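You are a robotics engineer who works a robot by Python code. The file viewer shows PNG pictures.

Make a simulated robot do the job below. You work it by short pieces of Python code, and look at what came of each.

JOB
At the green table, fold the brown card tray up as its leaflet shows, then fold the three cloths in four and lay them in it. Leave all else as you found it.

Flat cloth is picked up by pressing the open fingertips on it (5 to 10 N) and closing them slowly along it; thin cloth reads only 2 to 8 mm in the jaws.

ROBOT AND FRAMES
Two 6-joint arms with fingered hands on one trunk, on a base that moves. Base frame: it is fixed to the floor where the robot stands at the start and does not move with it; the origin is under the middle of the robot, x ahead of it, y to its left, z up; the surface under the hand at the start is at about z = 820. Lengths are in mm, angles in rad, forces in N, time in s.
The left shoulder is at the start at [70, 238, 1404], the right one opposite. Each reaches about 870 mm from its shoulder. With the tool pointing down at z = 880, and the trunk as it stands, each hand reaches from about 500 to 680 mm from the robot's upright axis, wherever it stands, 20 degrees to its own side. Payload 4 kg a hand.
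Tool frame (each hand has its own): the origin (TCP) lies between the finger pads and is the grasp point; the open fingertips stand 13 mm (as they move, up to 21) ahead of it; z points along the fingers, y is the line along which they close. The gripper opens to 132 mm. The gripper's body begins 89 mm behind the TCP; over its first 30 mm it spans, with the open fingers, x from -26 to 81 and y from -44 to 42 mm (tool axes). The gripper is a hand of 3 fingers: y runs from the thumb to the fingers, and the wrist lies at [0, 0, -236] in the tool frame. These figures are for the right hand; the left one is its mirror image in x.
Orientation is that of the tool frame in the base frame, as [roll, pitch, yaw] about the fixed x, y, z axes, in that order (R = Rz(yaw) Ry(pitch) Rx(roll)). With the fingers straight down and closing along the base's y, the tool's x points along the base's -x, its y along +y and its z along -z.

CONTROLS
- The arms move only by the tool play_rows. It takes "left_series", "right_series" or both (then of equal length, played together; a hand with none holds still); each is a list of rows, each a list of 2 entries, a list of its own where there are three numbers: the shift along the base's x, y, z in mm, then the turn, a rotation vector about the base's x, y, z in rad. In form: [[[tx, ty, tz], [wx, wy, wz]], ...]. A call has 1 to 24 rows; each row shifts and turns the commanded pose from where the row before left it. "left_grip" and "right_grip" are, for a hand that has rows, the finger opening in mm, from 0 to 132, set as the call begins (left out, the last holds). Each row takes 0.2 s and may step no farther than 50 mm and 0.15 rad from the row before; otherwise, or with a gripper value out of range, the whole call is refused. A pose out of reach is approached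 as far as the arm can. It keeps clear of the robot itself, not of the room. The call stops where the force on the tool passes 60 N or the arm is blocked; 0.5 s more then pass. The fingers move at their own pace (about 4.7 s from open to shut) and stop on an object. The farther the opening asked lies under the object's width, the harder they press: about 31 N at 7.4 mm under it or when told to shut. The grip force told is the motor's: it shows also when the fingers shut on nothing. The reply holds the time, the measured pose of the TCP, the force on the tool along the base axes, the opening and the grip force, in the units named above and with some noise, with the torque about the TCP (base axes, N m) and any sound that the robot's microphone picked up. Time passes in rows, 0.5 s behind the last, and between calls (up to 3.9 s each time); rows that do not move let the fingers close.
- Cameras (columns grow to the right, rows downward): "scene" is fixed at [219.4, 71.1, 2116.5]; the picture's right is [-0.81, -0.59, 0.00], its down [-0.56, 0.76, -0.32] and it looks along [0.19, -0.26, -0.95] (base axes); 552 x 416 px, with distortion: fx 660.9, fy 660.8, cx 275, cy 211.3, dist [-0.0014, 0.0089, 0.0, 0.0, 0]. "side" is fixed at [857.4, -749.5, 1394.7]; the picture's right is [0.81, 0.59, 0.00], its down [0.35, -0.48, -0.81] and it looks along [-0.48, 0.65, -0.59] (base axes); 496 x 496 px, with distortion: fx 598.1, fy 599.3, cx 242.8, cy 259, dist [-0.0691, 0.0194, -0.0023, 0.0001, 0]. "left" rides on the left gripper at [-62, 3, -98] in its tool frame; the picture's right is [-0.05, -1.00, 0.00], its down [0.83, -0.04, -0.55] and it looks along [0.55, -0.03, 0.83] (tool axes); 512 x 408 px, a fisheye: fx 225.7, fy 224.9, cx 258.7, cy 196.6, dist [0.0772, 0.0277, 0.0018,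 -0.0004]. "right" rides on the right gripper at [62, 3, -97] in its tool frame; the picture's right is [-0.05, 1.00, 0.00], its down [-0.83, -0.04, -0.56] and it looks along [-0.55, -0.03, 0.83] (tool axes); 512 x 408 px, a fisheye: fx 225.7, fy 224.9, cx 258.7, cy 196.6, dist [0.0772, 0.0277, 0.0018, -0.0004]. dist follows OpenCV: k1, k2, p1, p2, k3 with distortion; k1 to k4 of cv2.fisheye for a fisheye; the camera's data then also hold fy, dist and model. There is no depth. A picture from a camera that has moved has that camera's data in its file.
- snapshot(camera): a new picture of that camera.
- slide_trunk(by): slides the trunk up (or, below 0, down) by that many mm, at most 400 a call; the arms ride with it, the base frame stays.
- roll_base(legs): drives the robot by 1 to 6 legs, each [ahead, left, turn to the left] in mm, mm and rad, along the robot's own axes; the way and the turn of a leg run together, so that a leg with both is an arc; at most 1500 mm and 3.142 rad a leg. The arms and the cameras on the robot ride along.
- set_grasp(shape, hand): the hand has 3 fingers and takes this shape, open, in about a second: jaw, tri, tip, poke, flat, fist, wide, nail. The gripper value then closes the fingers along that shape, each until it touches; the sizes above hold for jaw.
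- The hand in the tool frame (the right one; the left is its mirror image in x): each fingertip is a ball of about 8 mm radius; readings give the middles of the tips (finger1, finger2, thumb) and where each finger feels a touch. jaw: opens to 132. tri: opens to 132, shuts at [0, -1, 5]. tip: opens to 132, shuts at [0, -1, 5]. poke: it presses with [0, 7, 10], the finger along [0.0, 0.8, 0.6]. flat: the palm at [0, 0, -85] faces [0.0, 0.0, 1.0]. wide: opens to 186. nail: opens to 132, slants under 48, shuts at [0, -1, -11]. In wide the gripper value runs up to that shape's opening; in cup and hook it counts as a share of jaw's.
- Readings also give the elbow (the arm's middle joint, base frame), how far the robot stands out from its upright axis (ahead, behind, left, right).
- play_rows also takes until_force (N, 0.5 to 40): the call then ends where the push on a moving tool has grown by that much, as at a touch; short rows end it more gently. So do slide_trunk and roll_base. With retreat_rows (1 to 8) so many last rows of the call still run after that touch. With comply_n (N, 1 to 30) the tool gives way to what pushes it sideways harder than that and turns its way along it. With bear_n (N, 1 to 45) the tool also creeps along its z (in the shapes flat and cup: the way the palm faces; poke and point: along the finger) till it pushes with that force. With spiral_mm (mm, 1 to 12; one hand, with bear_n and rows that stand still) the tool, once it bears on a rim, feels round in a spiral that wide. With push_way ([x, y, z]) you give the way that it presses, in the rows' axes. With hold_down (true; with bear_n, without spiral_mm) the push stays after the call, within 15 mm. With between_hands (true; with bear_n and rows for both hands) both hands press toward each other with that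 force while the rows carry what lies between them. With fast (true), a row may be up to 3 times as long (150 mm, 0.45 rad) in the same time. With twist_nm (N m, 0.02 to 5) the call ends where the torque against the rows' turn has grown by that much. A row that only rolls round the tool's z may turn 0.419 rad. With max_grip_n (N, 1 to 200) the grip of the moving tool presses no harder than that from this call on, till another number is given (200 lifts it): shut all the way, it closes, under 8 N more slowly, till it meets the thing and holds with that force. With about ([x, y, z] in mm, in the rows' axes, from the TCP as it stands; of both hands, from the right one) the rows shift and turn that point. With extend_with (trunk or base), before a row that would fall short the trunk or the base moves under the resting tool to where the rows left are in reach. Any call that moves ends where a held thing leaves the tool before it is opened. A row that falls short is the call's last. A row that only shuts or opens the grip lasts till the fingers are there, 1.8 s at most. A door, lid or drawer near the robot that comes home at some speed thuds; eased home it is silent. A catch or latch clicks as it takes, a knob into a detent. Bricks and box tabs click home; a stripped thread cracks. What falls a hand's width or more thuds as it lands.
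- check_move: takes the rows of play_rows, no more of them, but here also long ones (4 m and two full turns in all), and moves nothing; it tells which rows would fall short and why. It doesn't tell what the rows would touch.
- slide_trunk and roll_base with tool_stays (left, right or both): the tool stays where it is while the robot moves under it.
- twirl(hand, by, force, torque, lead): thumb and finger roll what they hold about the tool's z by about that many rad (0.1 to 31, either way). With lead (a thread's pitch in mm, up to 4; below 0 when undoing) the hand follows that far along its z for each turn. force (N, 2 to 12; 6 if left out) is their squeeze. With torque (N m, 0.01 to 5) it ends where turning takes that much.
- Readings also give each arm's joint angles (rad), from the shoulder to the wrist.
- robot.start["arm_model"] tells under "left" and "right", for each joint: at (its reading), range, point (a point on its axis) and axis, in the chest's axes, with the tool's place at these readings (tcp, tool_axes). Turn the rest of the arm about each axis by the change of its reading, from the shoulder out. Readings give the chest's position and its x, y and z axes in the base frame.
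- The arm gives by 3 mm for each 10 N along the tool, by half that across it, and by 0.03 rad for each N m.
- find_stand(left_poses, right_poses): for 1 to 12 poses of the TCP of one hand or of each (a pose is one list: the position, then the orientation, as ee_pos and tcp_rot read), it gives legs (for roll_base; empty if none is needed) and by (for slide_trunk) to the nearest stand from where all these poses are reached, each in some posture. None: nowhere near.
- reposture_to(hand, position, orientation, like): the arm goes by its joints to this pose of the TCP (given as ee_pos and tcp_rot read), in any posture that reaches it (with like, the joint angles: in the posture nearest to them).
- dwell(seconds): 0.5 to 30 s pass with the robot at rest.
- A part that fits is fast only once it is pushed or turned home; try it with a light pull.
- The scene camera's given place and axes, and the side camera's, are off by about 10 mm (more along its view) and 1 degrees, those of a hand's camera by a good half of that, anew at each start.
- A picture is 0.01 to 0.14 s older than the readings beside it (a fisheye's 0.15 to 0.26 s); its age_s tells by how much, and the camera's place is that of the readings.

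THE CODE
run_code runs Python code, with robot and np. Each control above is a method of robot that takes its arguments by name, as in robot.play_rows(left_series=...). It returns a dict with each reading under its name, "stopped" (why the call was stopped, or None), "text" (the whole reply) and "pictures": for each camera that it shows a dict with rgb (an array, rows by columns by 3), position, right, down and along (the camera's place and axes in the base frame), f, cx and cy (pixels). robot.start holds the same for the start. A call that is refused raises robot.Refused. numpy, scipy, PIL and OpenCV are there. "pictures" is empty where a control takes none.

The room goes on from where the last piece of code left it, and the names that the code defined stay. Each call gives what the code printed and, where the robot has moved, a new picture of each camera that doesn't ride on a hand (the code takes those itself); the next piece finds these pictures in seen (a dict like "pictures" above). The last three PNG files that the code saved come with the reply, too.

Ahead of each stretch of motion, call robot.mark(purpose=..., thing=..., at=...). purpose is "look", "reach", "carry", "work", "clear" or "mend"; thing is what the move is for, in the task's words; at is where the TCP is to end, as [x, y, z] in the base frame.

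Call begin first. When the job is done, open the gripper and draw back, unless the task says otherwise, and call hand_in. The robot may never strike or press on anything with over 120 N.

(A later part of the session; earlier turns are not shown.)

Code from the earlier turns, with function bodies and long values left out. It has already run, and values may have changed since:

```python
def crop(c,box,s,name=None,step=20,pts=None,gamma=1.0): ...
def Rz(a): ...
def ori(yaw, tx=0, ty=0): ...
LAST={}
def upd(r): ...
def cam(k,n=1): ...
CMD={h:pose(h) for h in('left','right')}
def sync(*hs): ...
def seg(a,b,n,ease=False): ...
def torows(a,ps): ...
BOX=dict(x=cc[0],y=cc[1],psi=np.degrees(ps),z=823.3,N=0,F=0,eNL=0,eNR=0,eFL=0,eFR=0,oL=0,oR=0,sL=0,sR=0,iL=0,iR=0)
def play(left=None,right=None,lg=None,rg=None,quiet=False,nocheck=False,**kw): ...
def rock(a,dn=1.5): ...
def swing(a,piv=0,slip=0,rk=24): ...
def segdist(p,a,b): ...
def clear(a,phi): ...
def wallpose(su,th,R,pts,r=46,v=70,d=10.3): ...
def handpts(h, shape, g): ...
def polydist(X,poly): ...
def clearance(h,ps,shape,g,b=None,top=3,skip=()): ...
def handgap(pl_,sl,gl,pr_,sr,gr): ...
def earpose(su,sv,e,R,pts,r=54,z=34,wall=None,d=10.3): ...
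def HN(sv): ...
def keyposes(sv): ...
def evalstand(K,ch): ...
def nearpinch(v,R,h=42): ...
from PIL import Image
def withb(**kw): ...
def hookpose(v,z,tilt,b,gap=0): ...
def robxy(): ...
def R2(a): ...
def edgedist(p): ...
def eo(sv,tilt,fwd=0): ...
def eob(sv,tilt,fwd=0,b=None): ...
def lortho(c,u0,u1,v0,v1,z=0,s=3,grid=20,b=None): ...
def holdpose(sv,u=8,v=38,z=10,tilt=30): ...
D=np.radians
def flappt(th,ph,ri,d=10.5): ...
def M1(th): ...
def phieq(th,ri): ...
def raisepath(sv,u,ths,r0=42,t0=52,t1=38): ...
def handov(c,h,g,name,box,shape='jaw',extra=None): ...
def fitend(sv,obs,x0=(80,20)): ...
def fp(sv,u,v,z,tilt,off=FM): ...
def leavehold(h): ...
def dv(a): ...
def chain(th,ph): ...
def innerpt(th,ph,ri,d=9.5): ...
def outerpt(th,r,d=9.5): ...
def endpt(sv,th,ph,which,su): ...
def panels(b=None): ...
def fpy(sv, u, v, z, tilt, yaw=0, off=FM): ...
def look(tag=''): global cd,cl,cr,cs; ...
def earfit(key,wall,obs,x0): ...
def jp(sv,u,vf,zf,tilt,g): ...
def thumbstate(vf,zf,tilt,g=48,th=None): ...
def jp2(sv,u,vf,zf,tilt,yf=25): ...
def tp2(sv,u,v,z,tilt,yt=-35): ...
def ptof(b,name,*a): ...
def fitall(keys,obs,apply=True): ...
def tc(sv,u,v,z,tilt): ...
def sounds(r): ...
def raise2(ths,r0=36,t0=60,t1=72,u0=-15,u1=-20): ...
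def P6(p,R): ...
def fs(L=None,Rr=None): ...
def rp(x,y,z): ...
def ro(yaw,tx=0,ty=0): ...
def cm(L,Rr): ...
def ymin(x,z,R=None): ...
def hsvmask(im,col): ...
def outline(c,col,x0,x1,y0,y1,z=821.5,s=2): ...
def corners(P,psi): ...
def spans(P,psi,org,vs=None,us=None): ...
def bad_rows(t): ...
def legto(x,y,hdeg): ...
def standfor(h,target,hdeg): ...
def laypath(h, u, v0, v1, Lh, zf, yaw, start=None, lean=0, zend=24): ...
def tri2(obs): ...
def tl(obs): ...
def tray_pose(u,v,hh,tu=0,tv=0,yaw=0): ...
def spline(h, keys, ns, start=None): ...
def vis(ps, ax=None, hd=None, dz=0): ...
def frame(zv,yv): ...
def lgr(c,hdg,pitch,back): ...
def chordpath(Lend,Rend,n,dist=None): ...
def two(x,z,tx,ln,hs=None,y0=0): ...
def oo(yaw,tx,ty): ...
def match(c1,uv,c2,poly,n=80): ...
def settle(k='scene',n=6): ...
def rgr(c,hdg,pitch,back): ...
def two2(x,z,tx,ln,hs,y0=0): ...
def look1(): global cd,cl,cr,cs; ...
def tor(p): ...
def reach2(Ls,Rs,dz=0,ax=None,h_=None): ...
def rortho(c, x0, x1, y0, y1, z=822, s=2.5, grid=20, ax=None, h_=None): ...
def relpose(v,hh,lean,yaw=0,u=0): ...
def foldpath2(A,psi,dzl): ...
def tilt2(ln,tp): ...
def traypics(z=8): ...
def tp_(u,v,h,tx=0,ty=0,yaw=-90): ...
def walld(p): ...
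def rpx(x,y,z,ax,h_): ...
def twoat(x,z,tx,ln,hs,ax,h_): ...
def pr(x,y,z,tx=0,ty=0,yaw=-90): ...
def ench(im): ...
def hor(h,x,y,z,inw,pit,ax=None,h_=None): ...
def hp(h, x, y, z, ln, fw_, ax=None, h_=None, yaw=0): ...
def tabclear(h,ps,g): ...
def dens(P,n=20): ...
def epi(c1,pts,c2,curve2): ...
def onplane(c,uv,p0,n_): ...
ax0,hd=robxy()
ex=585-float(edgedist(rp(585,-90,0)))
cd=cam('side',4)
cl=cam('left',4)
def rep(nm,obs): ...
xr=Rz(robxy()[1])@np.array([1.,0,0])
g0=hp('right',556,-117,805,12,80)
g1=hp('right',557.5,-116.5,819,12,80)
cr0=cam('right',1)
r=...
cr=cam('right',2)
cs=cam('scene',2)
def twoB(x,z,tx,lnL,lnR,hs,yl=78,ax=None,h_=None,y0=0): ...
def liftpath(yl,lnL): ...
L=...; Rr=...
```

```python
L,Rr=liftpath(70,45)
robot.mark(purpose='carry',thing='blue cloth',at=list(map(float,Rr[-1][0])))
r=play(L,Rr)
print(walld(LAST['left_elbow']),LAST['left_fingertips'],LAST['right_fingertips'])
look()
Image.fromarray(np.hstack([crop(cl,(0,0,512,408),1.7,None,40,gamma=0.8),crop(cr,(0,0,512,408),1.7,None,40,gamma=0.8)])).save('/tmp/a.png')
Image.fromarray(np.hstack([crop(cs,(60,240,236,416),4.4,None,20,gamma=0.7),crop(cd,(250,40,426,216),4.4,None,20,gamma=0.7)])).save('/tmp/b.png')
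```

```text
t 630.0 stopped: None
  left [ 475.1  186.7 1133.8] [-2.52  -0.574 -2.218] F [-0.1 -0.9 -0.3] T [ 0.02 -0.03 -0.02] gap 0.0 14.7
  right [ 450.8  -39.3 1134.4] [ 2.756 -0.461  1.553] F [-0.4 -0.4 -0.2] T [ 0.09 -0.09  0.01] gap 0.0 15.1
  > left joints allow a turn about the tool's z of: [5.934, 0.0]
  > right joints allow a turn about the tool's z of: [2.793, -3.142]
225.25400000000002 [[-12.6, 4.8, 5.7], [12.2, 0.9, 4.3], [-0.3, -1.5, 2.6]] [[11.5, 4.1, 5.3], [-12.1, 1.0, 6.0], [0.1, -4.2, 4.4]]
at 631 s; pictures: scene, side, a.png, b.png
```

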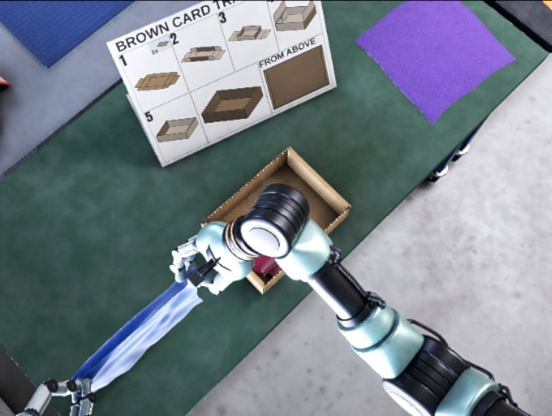

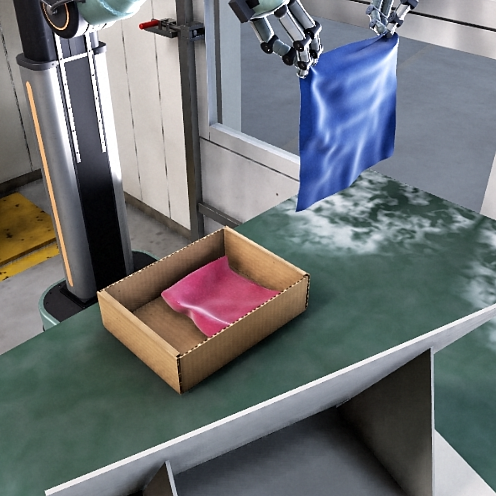

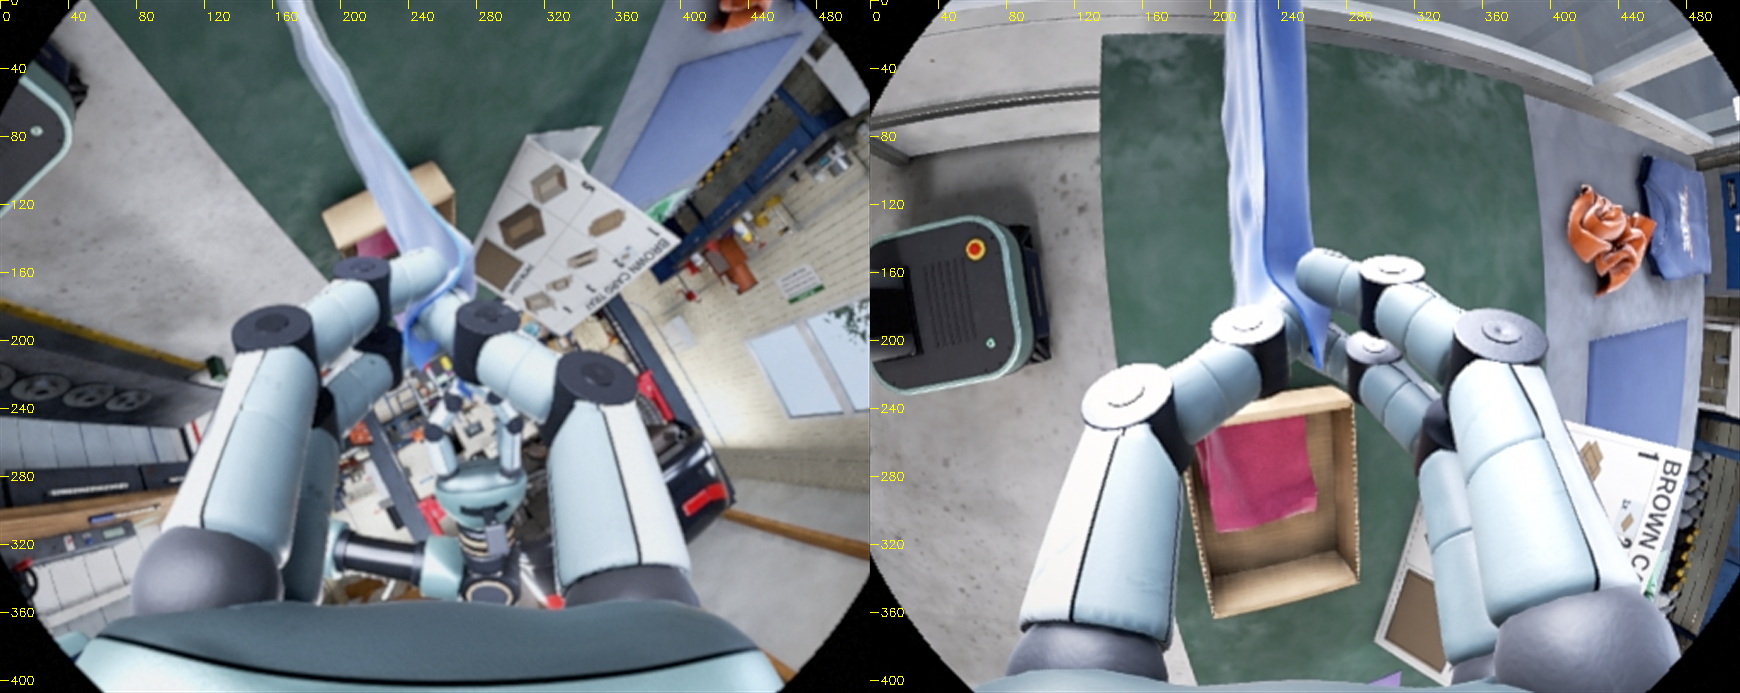

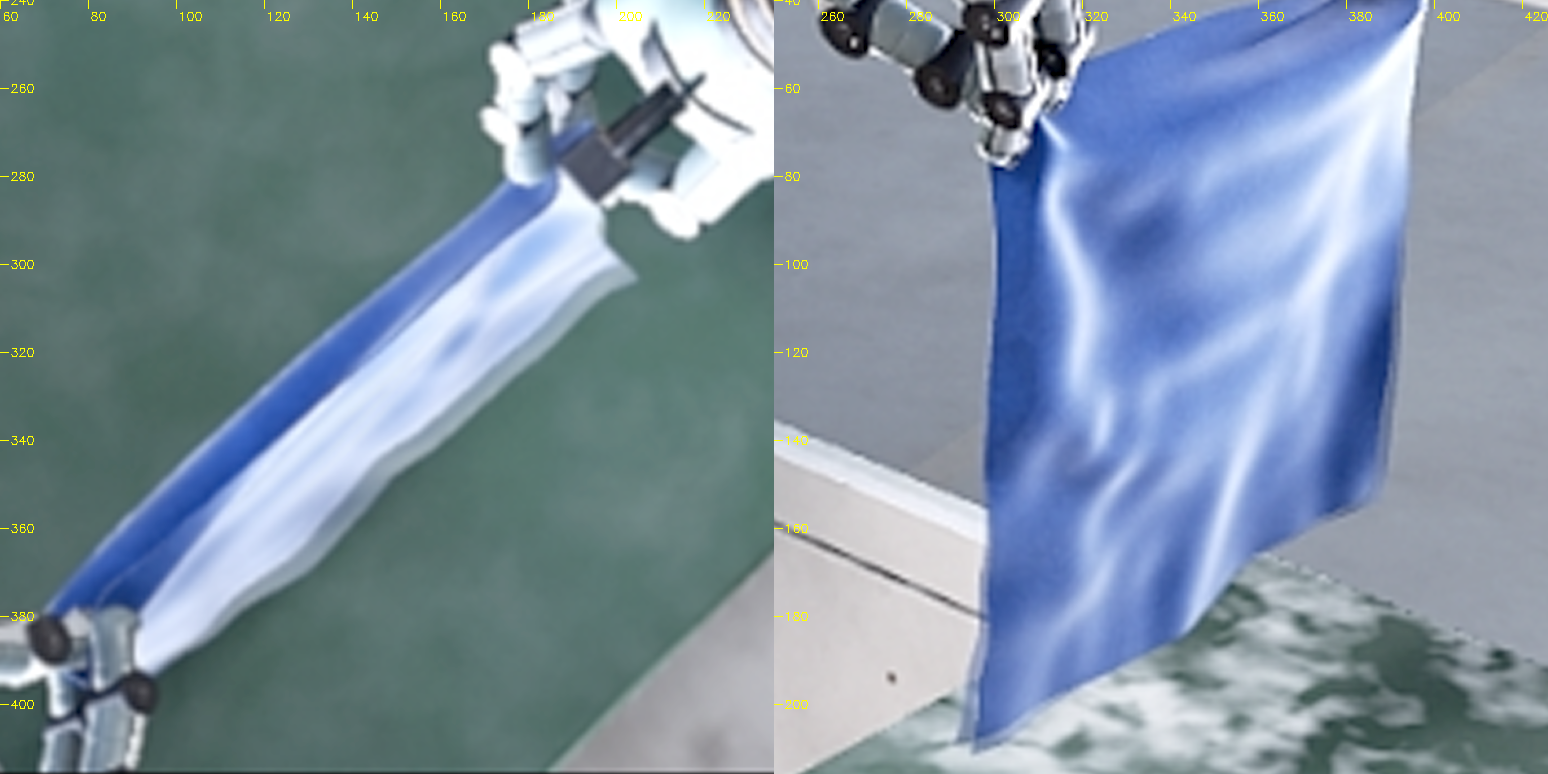

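```python
cs=cam('scene',1); cd=cam('side',1)
G=CMD['right'][0]; A=CMD['left'][0]
rep('lowR',[(cs,(204,302.5)),(cd,(294,210))])
print(tor(onplane(cd,(388,153),rp(698,0,0),xr)))
keys=[(716,1090,20,42,26),(708,1063,19,42,26),(680,1050,17,42,26),(635,1026,13,42,26),(585,997,8,42,26),(545,970,5,42,26)]
for yl in (70,74,78):
    K=[twoB(x,z,tx,a,b,114,yl) for x,z,tx,a,b in keys]; ns=[2,2,2,3,3,3]
    L=spline('left',[k[0] for k in K],ns); Rr=spline('right',[k[1] for k in K],ns)
    print(yl,bad_rows(cm(L,Rr)))
    K2=[twoB(x,z,tx,a,b,114,yl) for x,z,tx,a,b in [(545,915,5,42,26),(590,894,3,40,24),(640,867,2,38,22),(668,848,2,36,22),(680,848,5,36,22)]]
    print('   ',reach2([k[0] for k in K2],[k[1] for k in K2],-55))
```

```text
lowR [ 697.9 -112.5  895. ] [array([-0.1, -0. ]), array([-0.1,  0. ])] dG 240 dA 329 edge 118 | s [[204. 303.]] d [[294. 210.]] r [[207. 180.]]
[698.  181.5 889.1]
70 {'left': ([], ''), 'right': ([], '')}
    {'left': ([4, 5], 'the arm is stretched'), 'right': ([], '')}
74 {'left': ([13], 'joint 6 at its end (1 is at the shoulder)'), 'right': ([], '')}
    {'left': ([1, 4, 5], 'joint 6 at its end (1 is at the shoulder)'), 'right': ([], '')}
78 {'left': ([7, 9, 11, 13], 'joint 6 at its end (1 is at the shoulder)'), 'right': ([], '')}
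    {'left': ([1, 4, 5], 'joint 6 at its end (1 is at the shoulder)'), 'right': ([], '')}
at 633 s; pictures: scene, side
```

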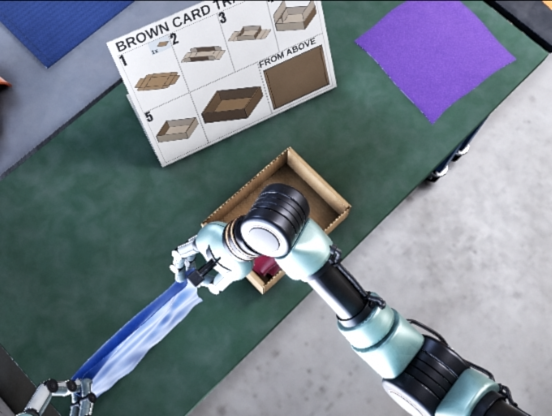

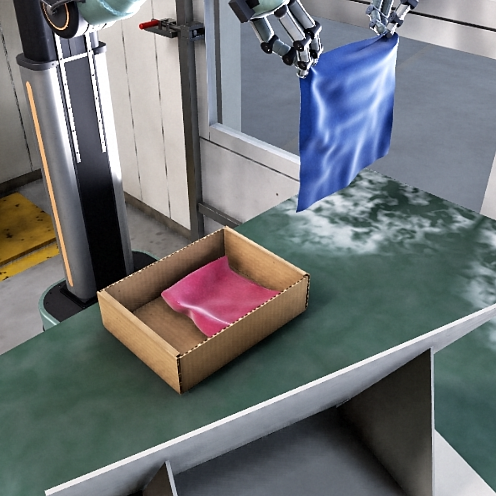

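```python
cl=cam('left',3); cr=cam('right',3); cd=cam('side',2); cs=cam('scene',2)
Image.fromarray(np.hstack([crop(cl,(200,110,320,250),6,None,10,gamma=0.8),crop(cr,(200,110,320,250),6,None,10,gamma=0.8)])).save('/tmp/a.png')
Image.fromarray(np.hstack([crop(cd,(340,0,420,80),9,None,10,gamma=0.7),crop(cs,(40,336,120,416),9,None,10,gamma=0.7)])).save('/tmp/b.png')
crop(cl,(140,0,300,140),5,'/tmp/c.png',10)
```

```text
at 633 s; pictures: a.png, b.png, c.png
```

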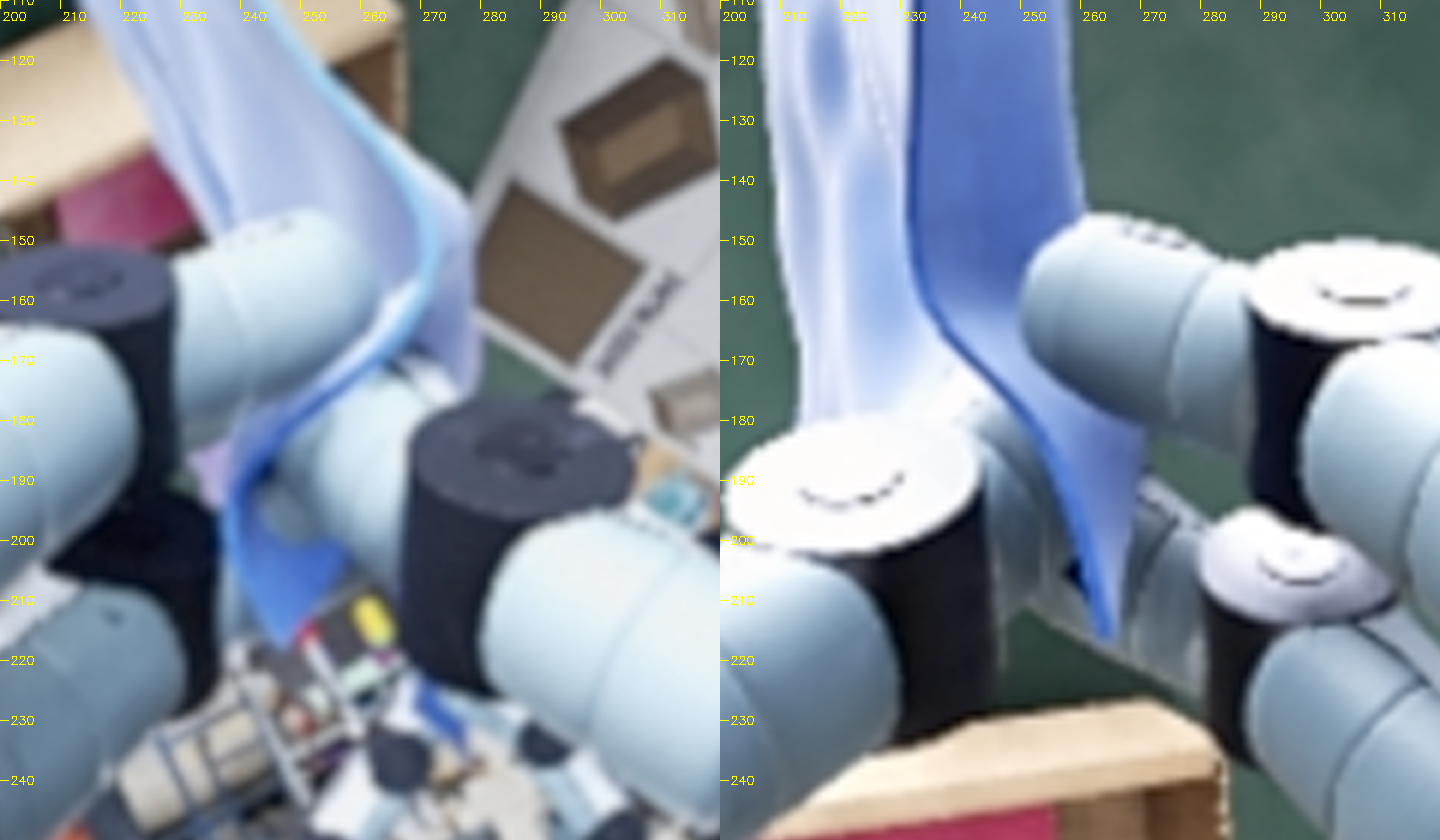

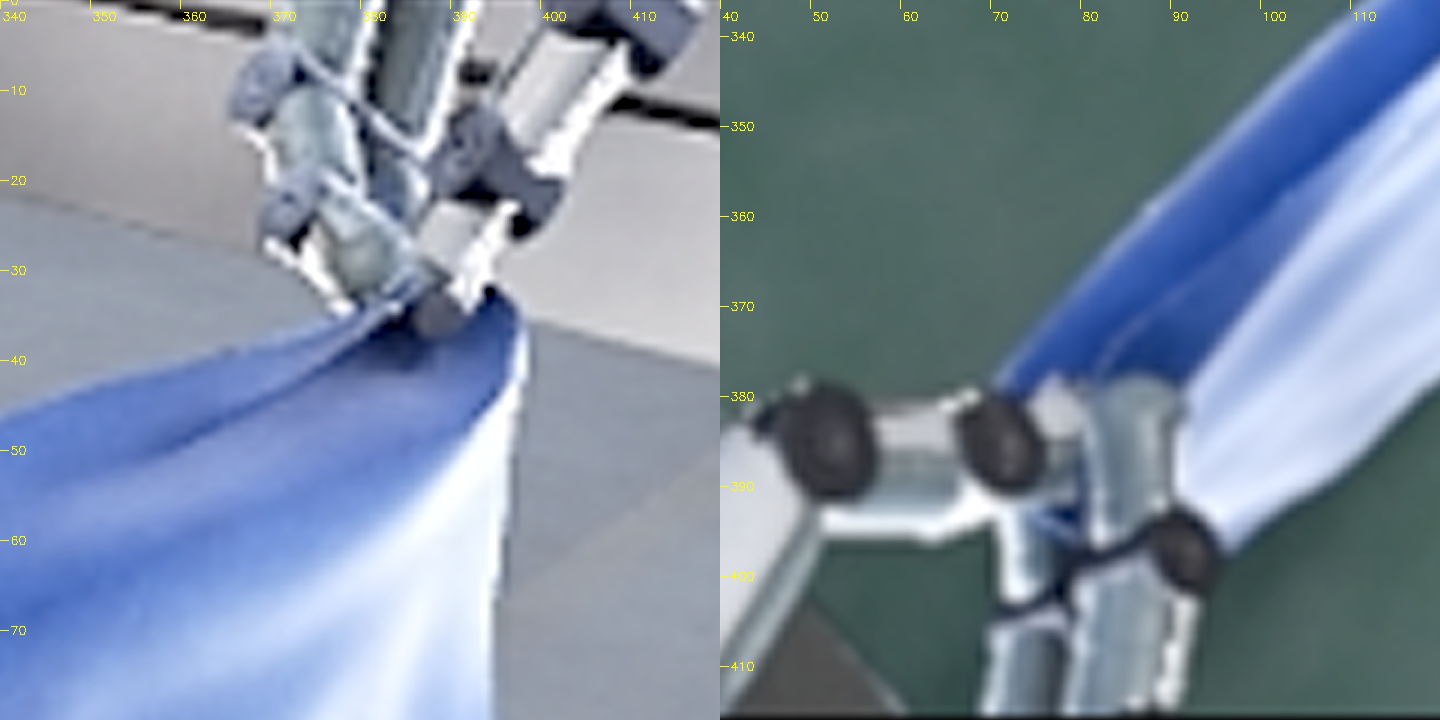

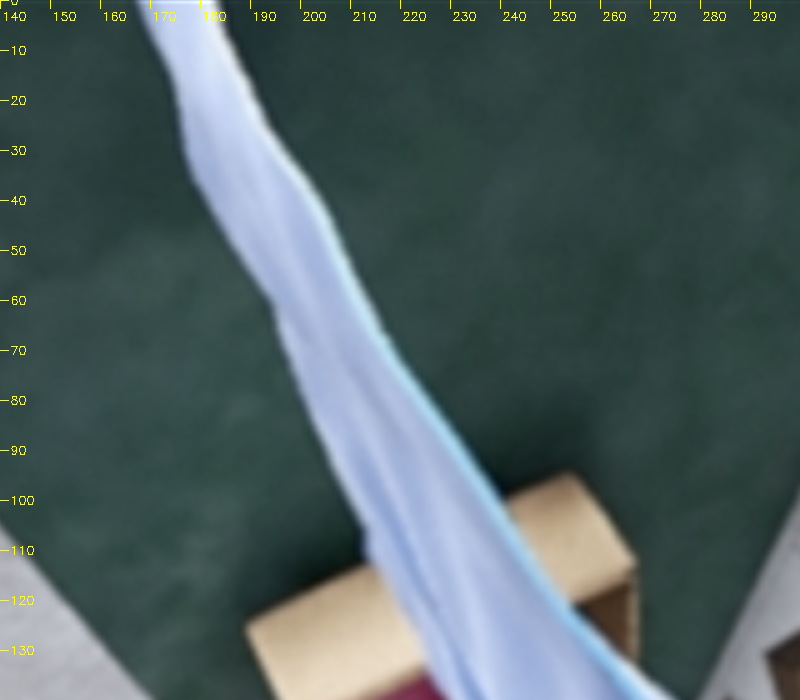

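```python
robot.mark(purpose='work',thing='blue cloth',at=list(map(float,rp(545+122,-114,968))))
r=upd(robot.roll_base(legs=[[122,0,0]])); sync(); print(r['stopped'],robxy(),tor(CMD['left'][0]),tor(CMD['right'][0]),edgedist(rp(500,0,0)))
keys=[(714,1088,20,43,26),(706,1061,19,42,26),(678,1048,17,42,26),(633,1024,13,42,26),(583,995,8,42,26),(545,968,5,42,26)]
K=[twoB(x,z,tx,a,b,114,70) for x,z,tx,a,b in keys]; ns=[3,2,2,3,3,3]
L=spline('left',[k[0] for k in K],ns); Rr=spline('right',[k[1] for k in K],ns)
r=play(L,Rr)
print(walld(LAST['left_elbow']))
look()
Image.fromarray(np.hstack([rortho(cs,480,760,-190,190,823,2.2),rortho(cd,480,760,-190,190,823,2.2)])).save('/tmp/a.png')
crop(cd,(230,60,430,260),4.4,'/tmp/b.png',20,gamma=0.7)
```

```text
None (array([-111.7,  138.2]), -0.106) [ 702.   109.9 1133. ] [ 702.1 -117.4 1134.1] 36.52534070195158
t 639.2 stopped: None
  left [441.2 194.  968.4] [-2.765 -0.649 -2.156] F [ 0.1 -1.8 -0.1] T [ 0.09  0.   -0.04] gap 0.0 14.9
  right [416.9 -33.1 968.3] [ 3.051 -0.454  1.485] F [0.2 0.6 0. ] T [ 0.04  0.   -0.01] gap 0.0 14.6
  > left joints allow a turn about the tool's z of: [5.934, 0.0]
  > right joints allow a turn about the tool's z of: [2.793, -3.142]
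218.02300000000002
at 639 s; pictures: scene, side, a.png, b.png
```

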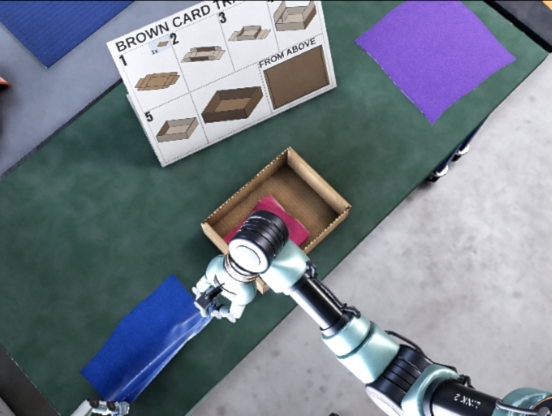

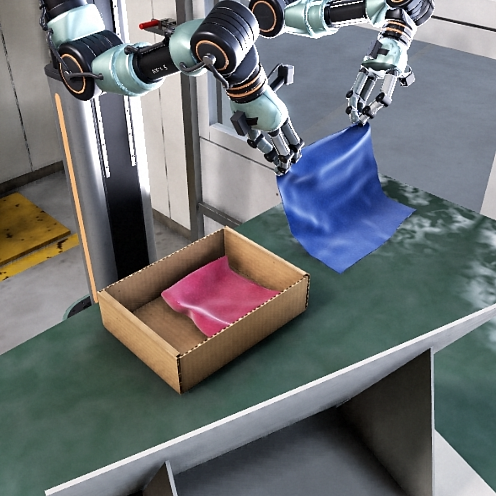

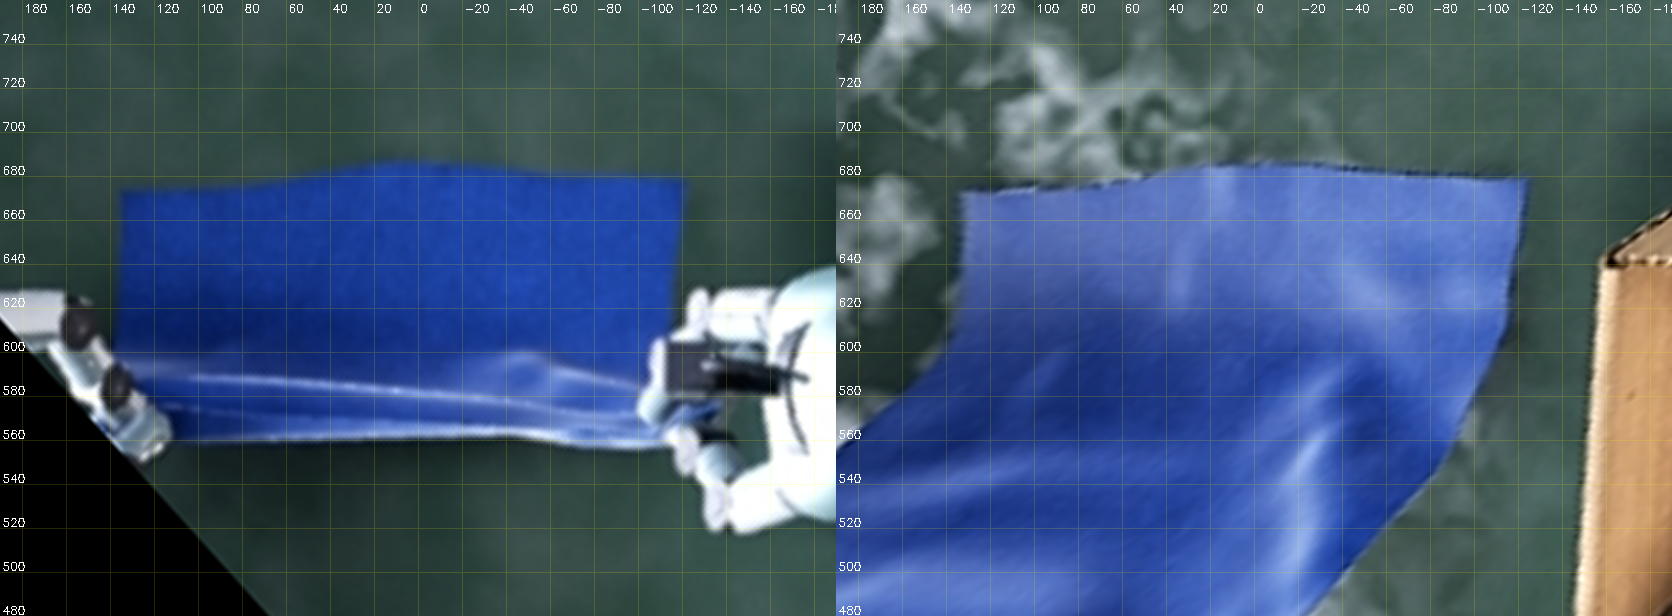

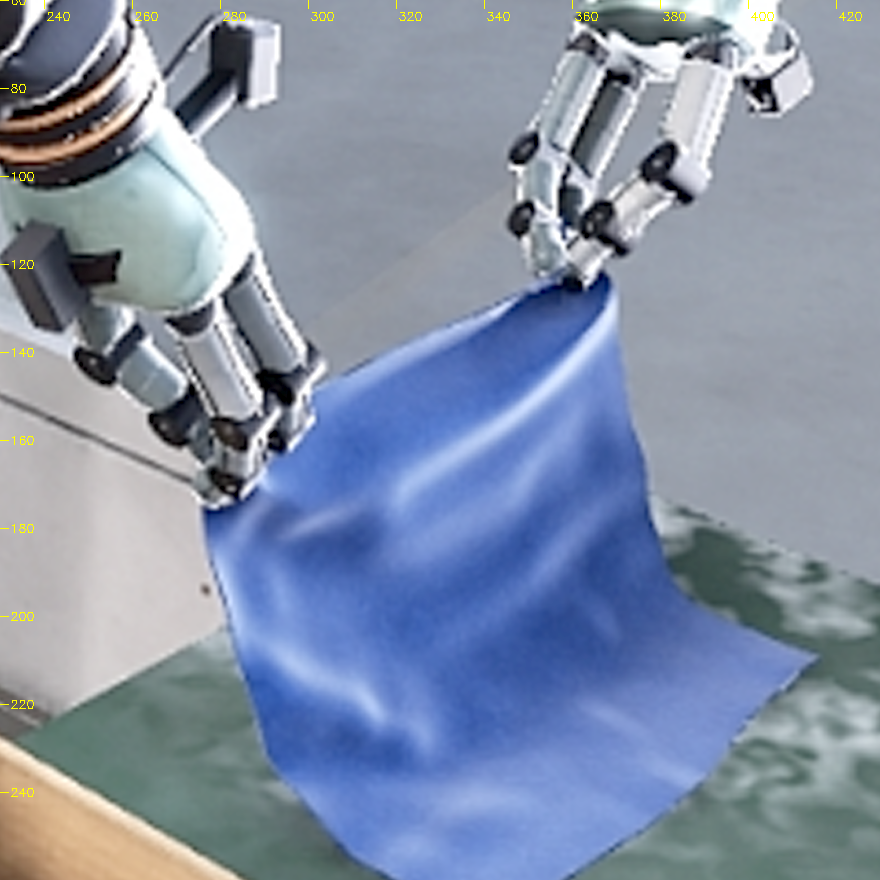

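```python
def arcB(z0):
    LK=[pr(552,116,z0-4,5,-43,70),pr(580,117,893,4,-44,70),pr(622,118,866,4,-45,70),pr(648,119,847,4,-45,70)]
    RK=[pr(554,-110,z0-4,4,25),pr(584,-108,893,2,23),pr(627,-107,866,1,21),pr(654,-106,847,0,20)]
    return LK,RK
for dz in (-55,-70):
    LK,RK=arcB(968+dz)
    LK2=LK+[pr(660,119,847,6,-45,70),pr(660,150,890,8,-45,70)]; RK2=RK+[pr(666,-106,847,3,20),pr(664,-120,900,8,20)]
    print(dz,reach2(LK2,RK2,dz))
print(tabclear('left',LK2[3],0),tabclear('left',LK2[4],38),tabclear('right',RK2[4],38),clearance('right',RK2[4],'jaw',38,BOX,885)[:3])
```

```text
-55 {'left': ([5], 'the arm is stretched'), 'right': ([], '')}
-70 {'left': ([], ''), 'right': ([], '')}
(5.4, 'f1d0') (-0.6, 'f1d0') (11.5, 'f2d0') [(11.5, 'table', 'f2d0'), (52.4, 'oL', 'box'), (52.4, 'sL', 'box')]
at 639 s; pictures: scene, side
```

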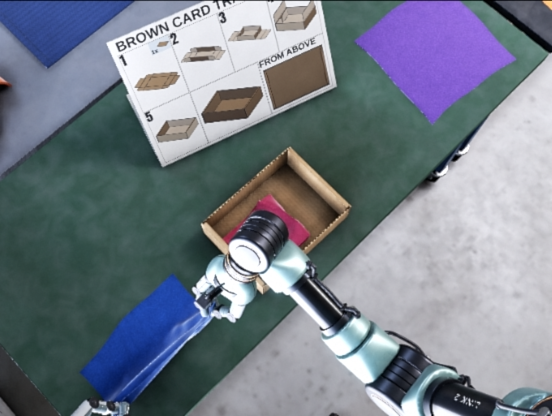

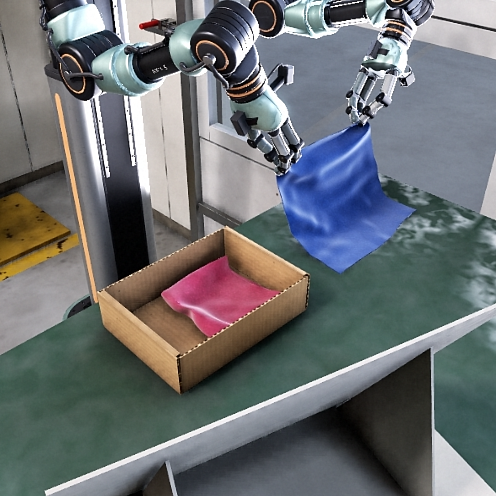

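```python
LK=[pr(556,116,902,5,-42,70),pr(583,117,892,4,-42,70),pr(622,118,869,3,-42,70),pr(648,119,852,3,-42,70)]
RK=[pr(558,-110,902,4,25),pr(587,-108,891,2,23),pr(627,-107,866,1,21),pr(654,-106,847,0,20)]
robot.mark(purpose='work',thing='blue cloth',at=list(map(float,RK[-1][0])))
r=upd(robot.slide_trunk(by=-62)); sync()
ns=[1,2,3,3]
r=play(spline('left',LK,ns),spline('right',RK,ns))
look()
Image.fromarray(np.hstack([rortho(cs,500,740,-190,190,826,2.2),rortho(cd,500,740,-190,190,826,2.2)])).save('/tmp/a.png')
crop(cd,(260,140,440,300),5,'/tmp/b.png',20,gamma=0.7)
Image.fromarray(np.hstack([crop(cl,(100,40,400,300),2.8,None,20,gamma=0.8),crop(cr,(100,40,400,300),2.8,None,20,gamma=0.8)])).save('/tmp/c.png')
```

```text
t 643.8 stopped: None
  left [545.8 187.3 850.9] [-2.798 -0.665 -2.142] F [-0.1 -0.8 -0.2] T [ 0.04 -0.03 -0.03] gap 0.0 14.7
  right [528.7 -36.7 846.1] [-3.142 -0.349  1.464] F [-0.3 -0.2  0.3] T [ 0.04 -0.03 -0.02] gap 0.0 14.7
  > left joints allow a turn about the tool's z of: [5.585, -0.349]
  > right joints allow a turn about the tool's z of: [2.967, -2.967]
at 644 s; pictures: scene, side, a.png, b.png, c.png
```

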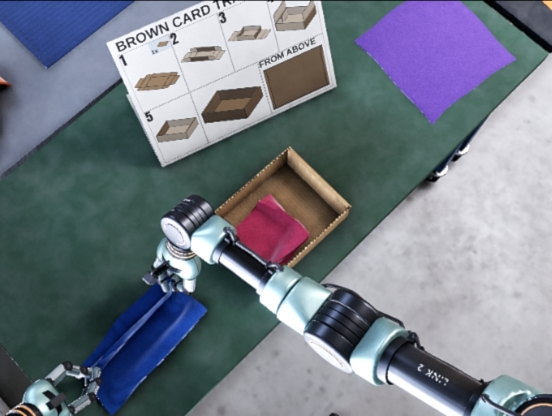

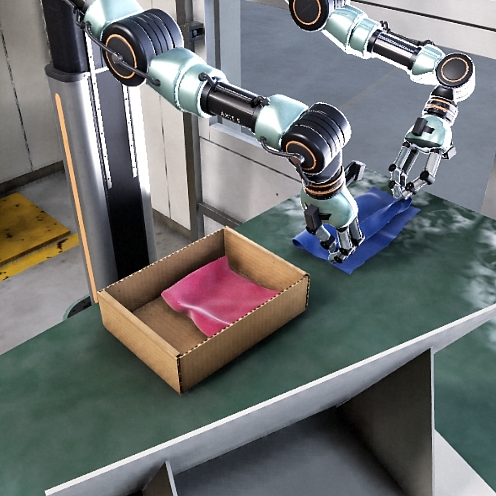

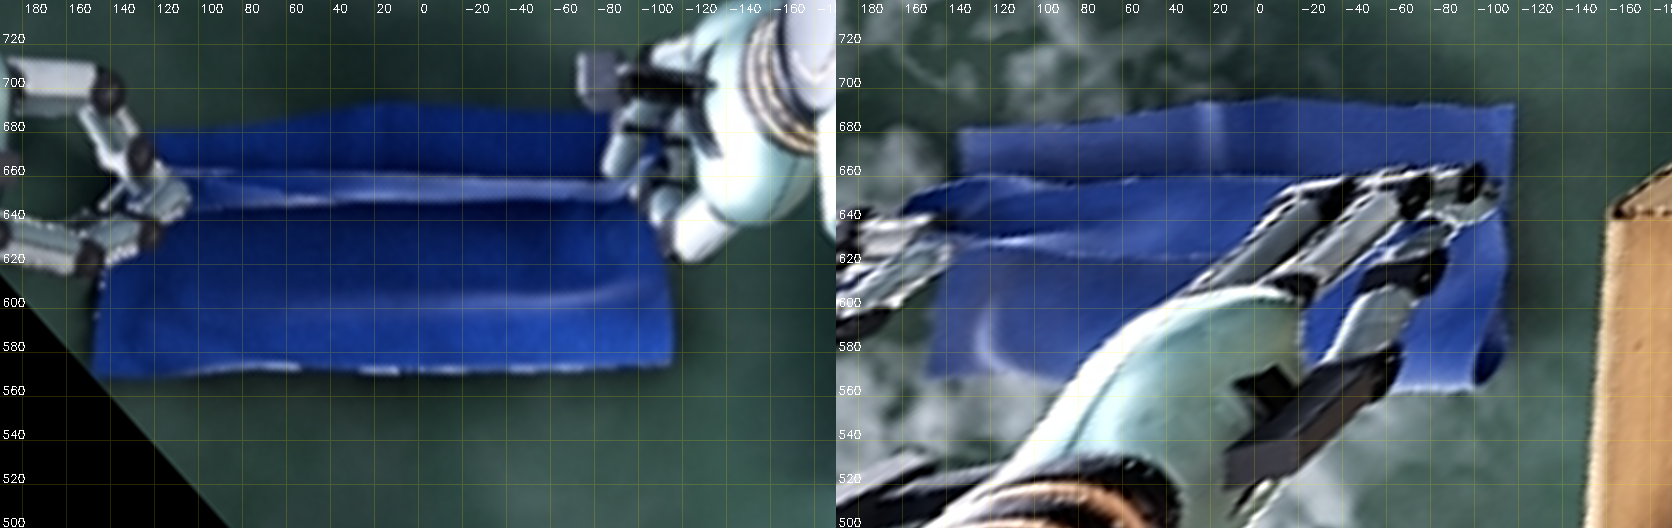

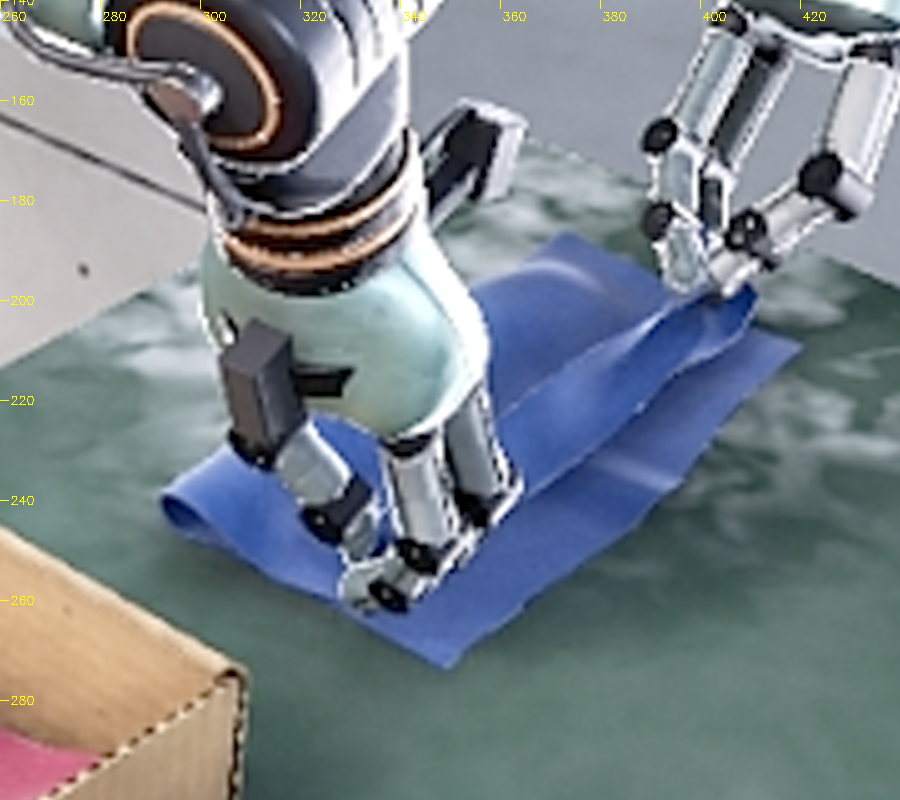

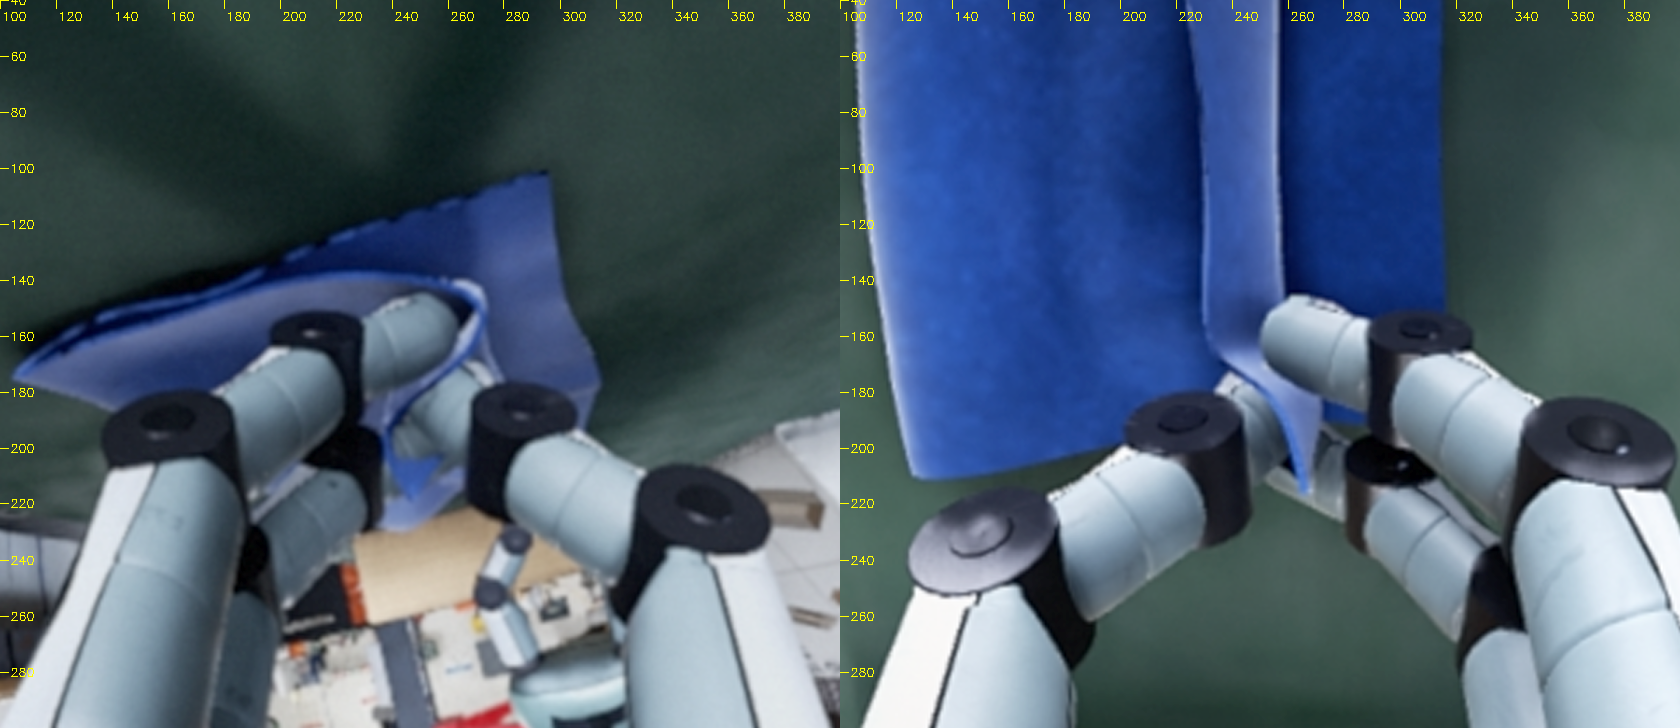

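```python
a1=pr(657,119,851,3,-42,70); a2=pr(668,119,852,5,-42,70)
b1=pr(665,-105,846,1,20); b2=pr(677,-105,847,3,20)
print(bad_rows(cm([a1,a2],[b1,b2])))
r=play(seg(CMD['left'],a1,2),seg(CMD['right'],b1,2),quiet=True)
robot.mark(purpose='clear',thing='blue cloth',at=list(map(float,b2[0])))
r=play(seg(a1,a2,7),seg(b1,b2,7),lg=34,rg=38)
cl=cam('left',1); cr=cam('right',1); cd=cam('side',1)
crop(cd,(260,140,440,300),5,'/tmp/b.png',20,gamma=0.7)
Image.fromarray(np.hstack([crop(cl,(100,40,400,300),2.8,None,20,gamma=0.8),crop(cr,(100,40,400,300),2.8,None,20,gamma=0.8)])).save('/tmp/c.png')
```

```text
{'left': ([2], 'the arm is stretched'), 'right': ([], '')}
left hand would fall short: row 5 (row 5: the arm is stretched; short by 4.0 mm and 0.0 rad; the last pose is in reach with the trunk moved by -50.0 mm; with extend_with the robot looks for a place from which the rows are in reach)
left fingertips at the last pose, as now bent (base frame): [[566.0, 191.0, 838.0], [560.0, 174.0, 855.0], [568.0, 183.0, 850.0]]
right fingertips at the last pose, as now bent (base frame): [[556.0, -26.0, 845.0], [551.0, -48.0, 836.0], [547.0, -37.0, 843.0]]
Traceback (most recent call last):
  File "code361", line 6, in <module>
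    r=play(seg(a1,a2,7),seg(b1,b2,7),lg=34,rg=38)
  File "code22", line 16, in play
    if not nocheck and not checkok(left,right): raise RuntimeError('out of reach, nothing moved')
                                                ^^^^^^^^^^^^^^^^^^^^^^^^^^^^^^^^^^^^^^^^^^^^^^^^^
RuntimeError: out of reach, nothing moved
at 646 s; pictures: scene, side
```

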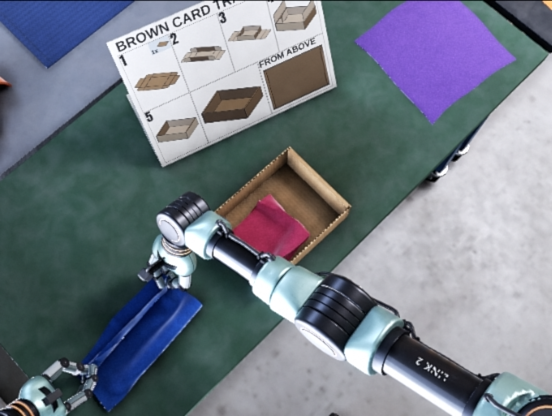

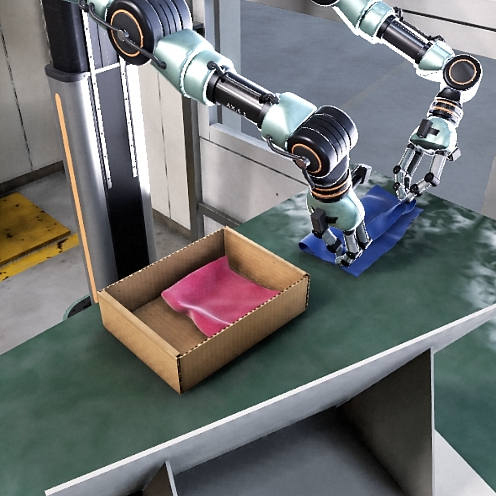

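```python
look()
Image.fromarray(np.hstack([rortho(cs,500,740,-190,190,826,2.2),rortho(cd,500,740,-190,190,826,2.2)])).save('/tmp/a.png')
crop(cd,(260,140,440,300),5,'/tmp/b.png',20,gamma=0.7)
Image.fromarray(np.hstack([crop(cl,(100,40,400,300),2.8,None,20,gamma=0.8),crop(cr,(100,40,400,300),2.8,None,20,gamma=0.8)])).save('/tmp/c.png')
for tx,ln in [(7,42),(9,42),(7,44),(9,45)]:
    a2=pr(668,119,853,tx,-ln,70); print(tx,ln,bad_rows(cm(seg(CMD['left'],a2,7),None))['left'],tabclear('left',a2,34))
```

```text
7 42 ([], '') (6.3, 'f1d0')
9 42 ([], '') (5.9, 'f1d0')
7 44 ([], '') (6.0, 'f1d0')
9 45 ([], '') (5.4, 'f1d0')
at 646 s; pictures: scene, side, a.png, b.png, c.png
```

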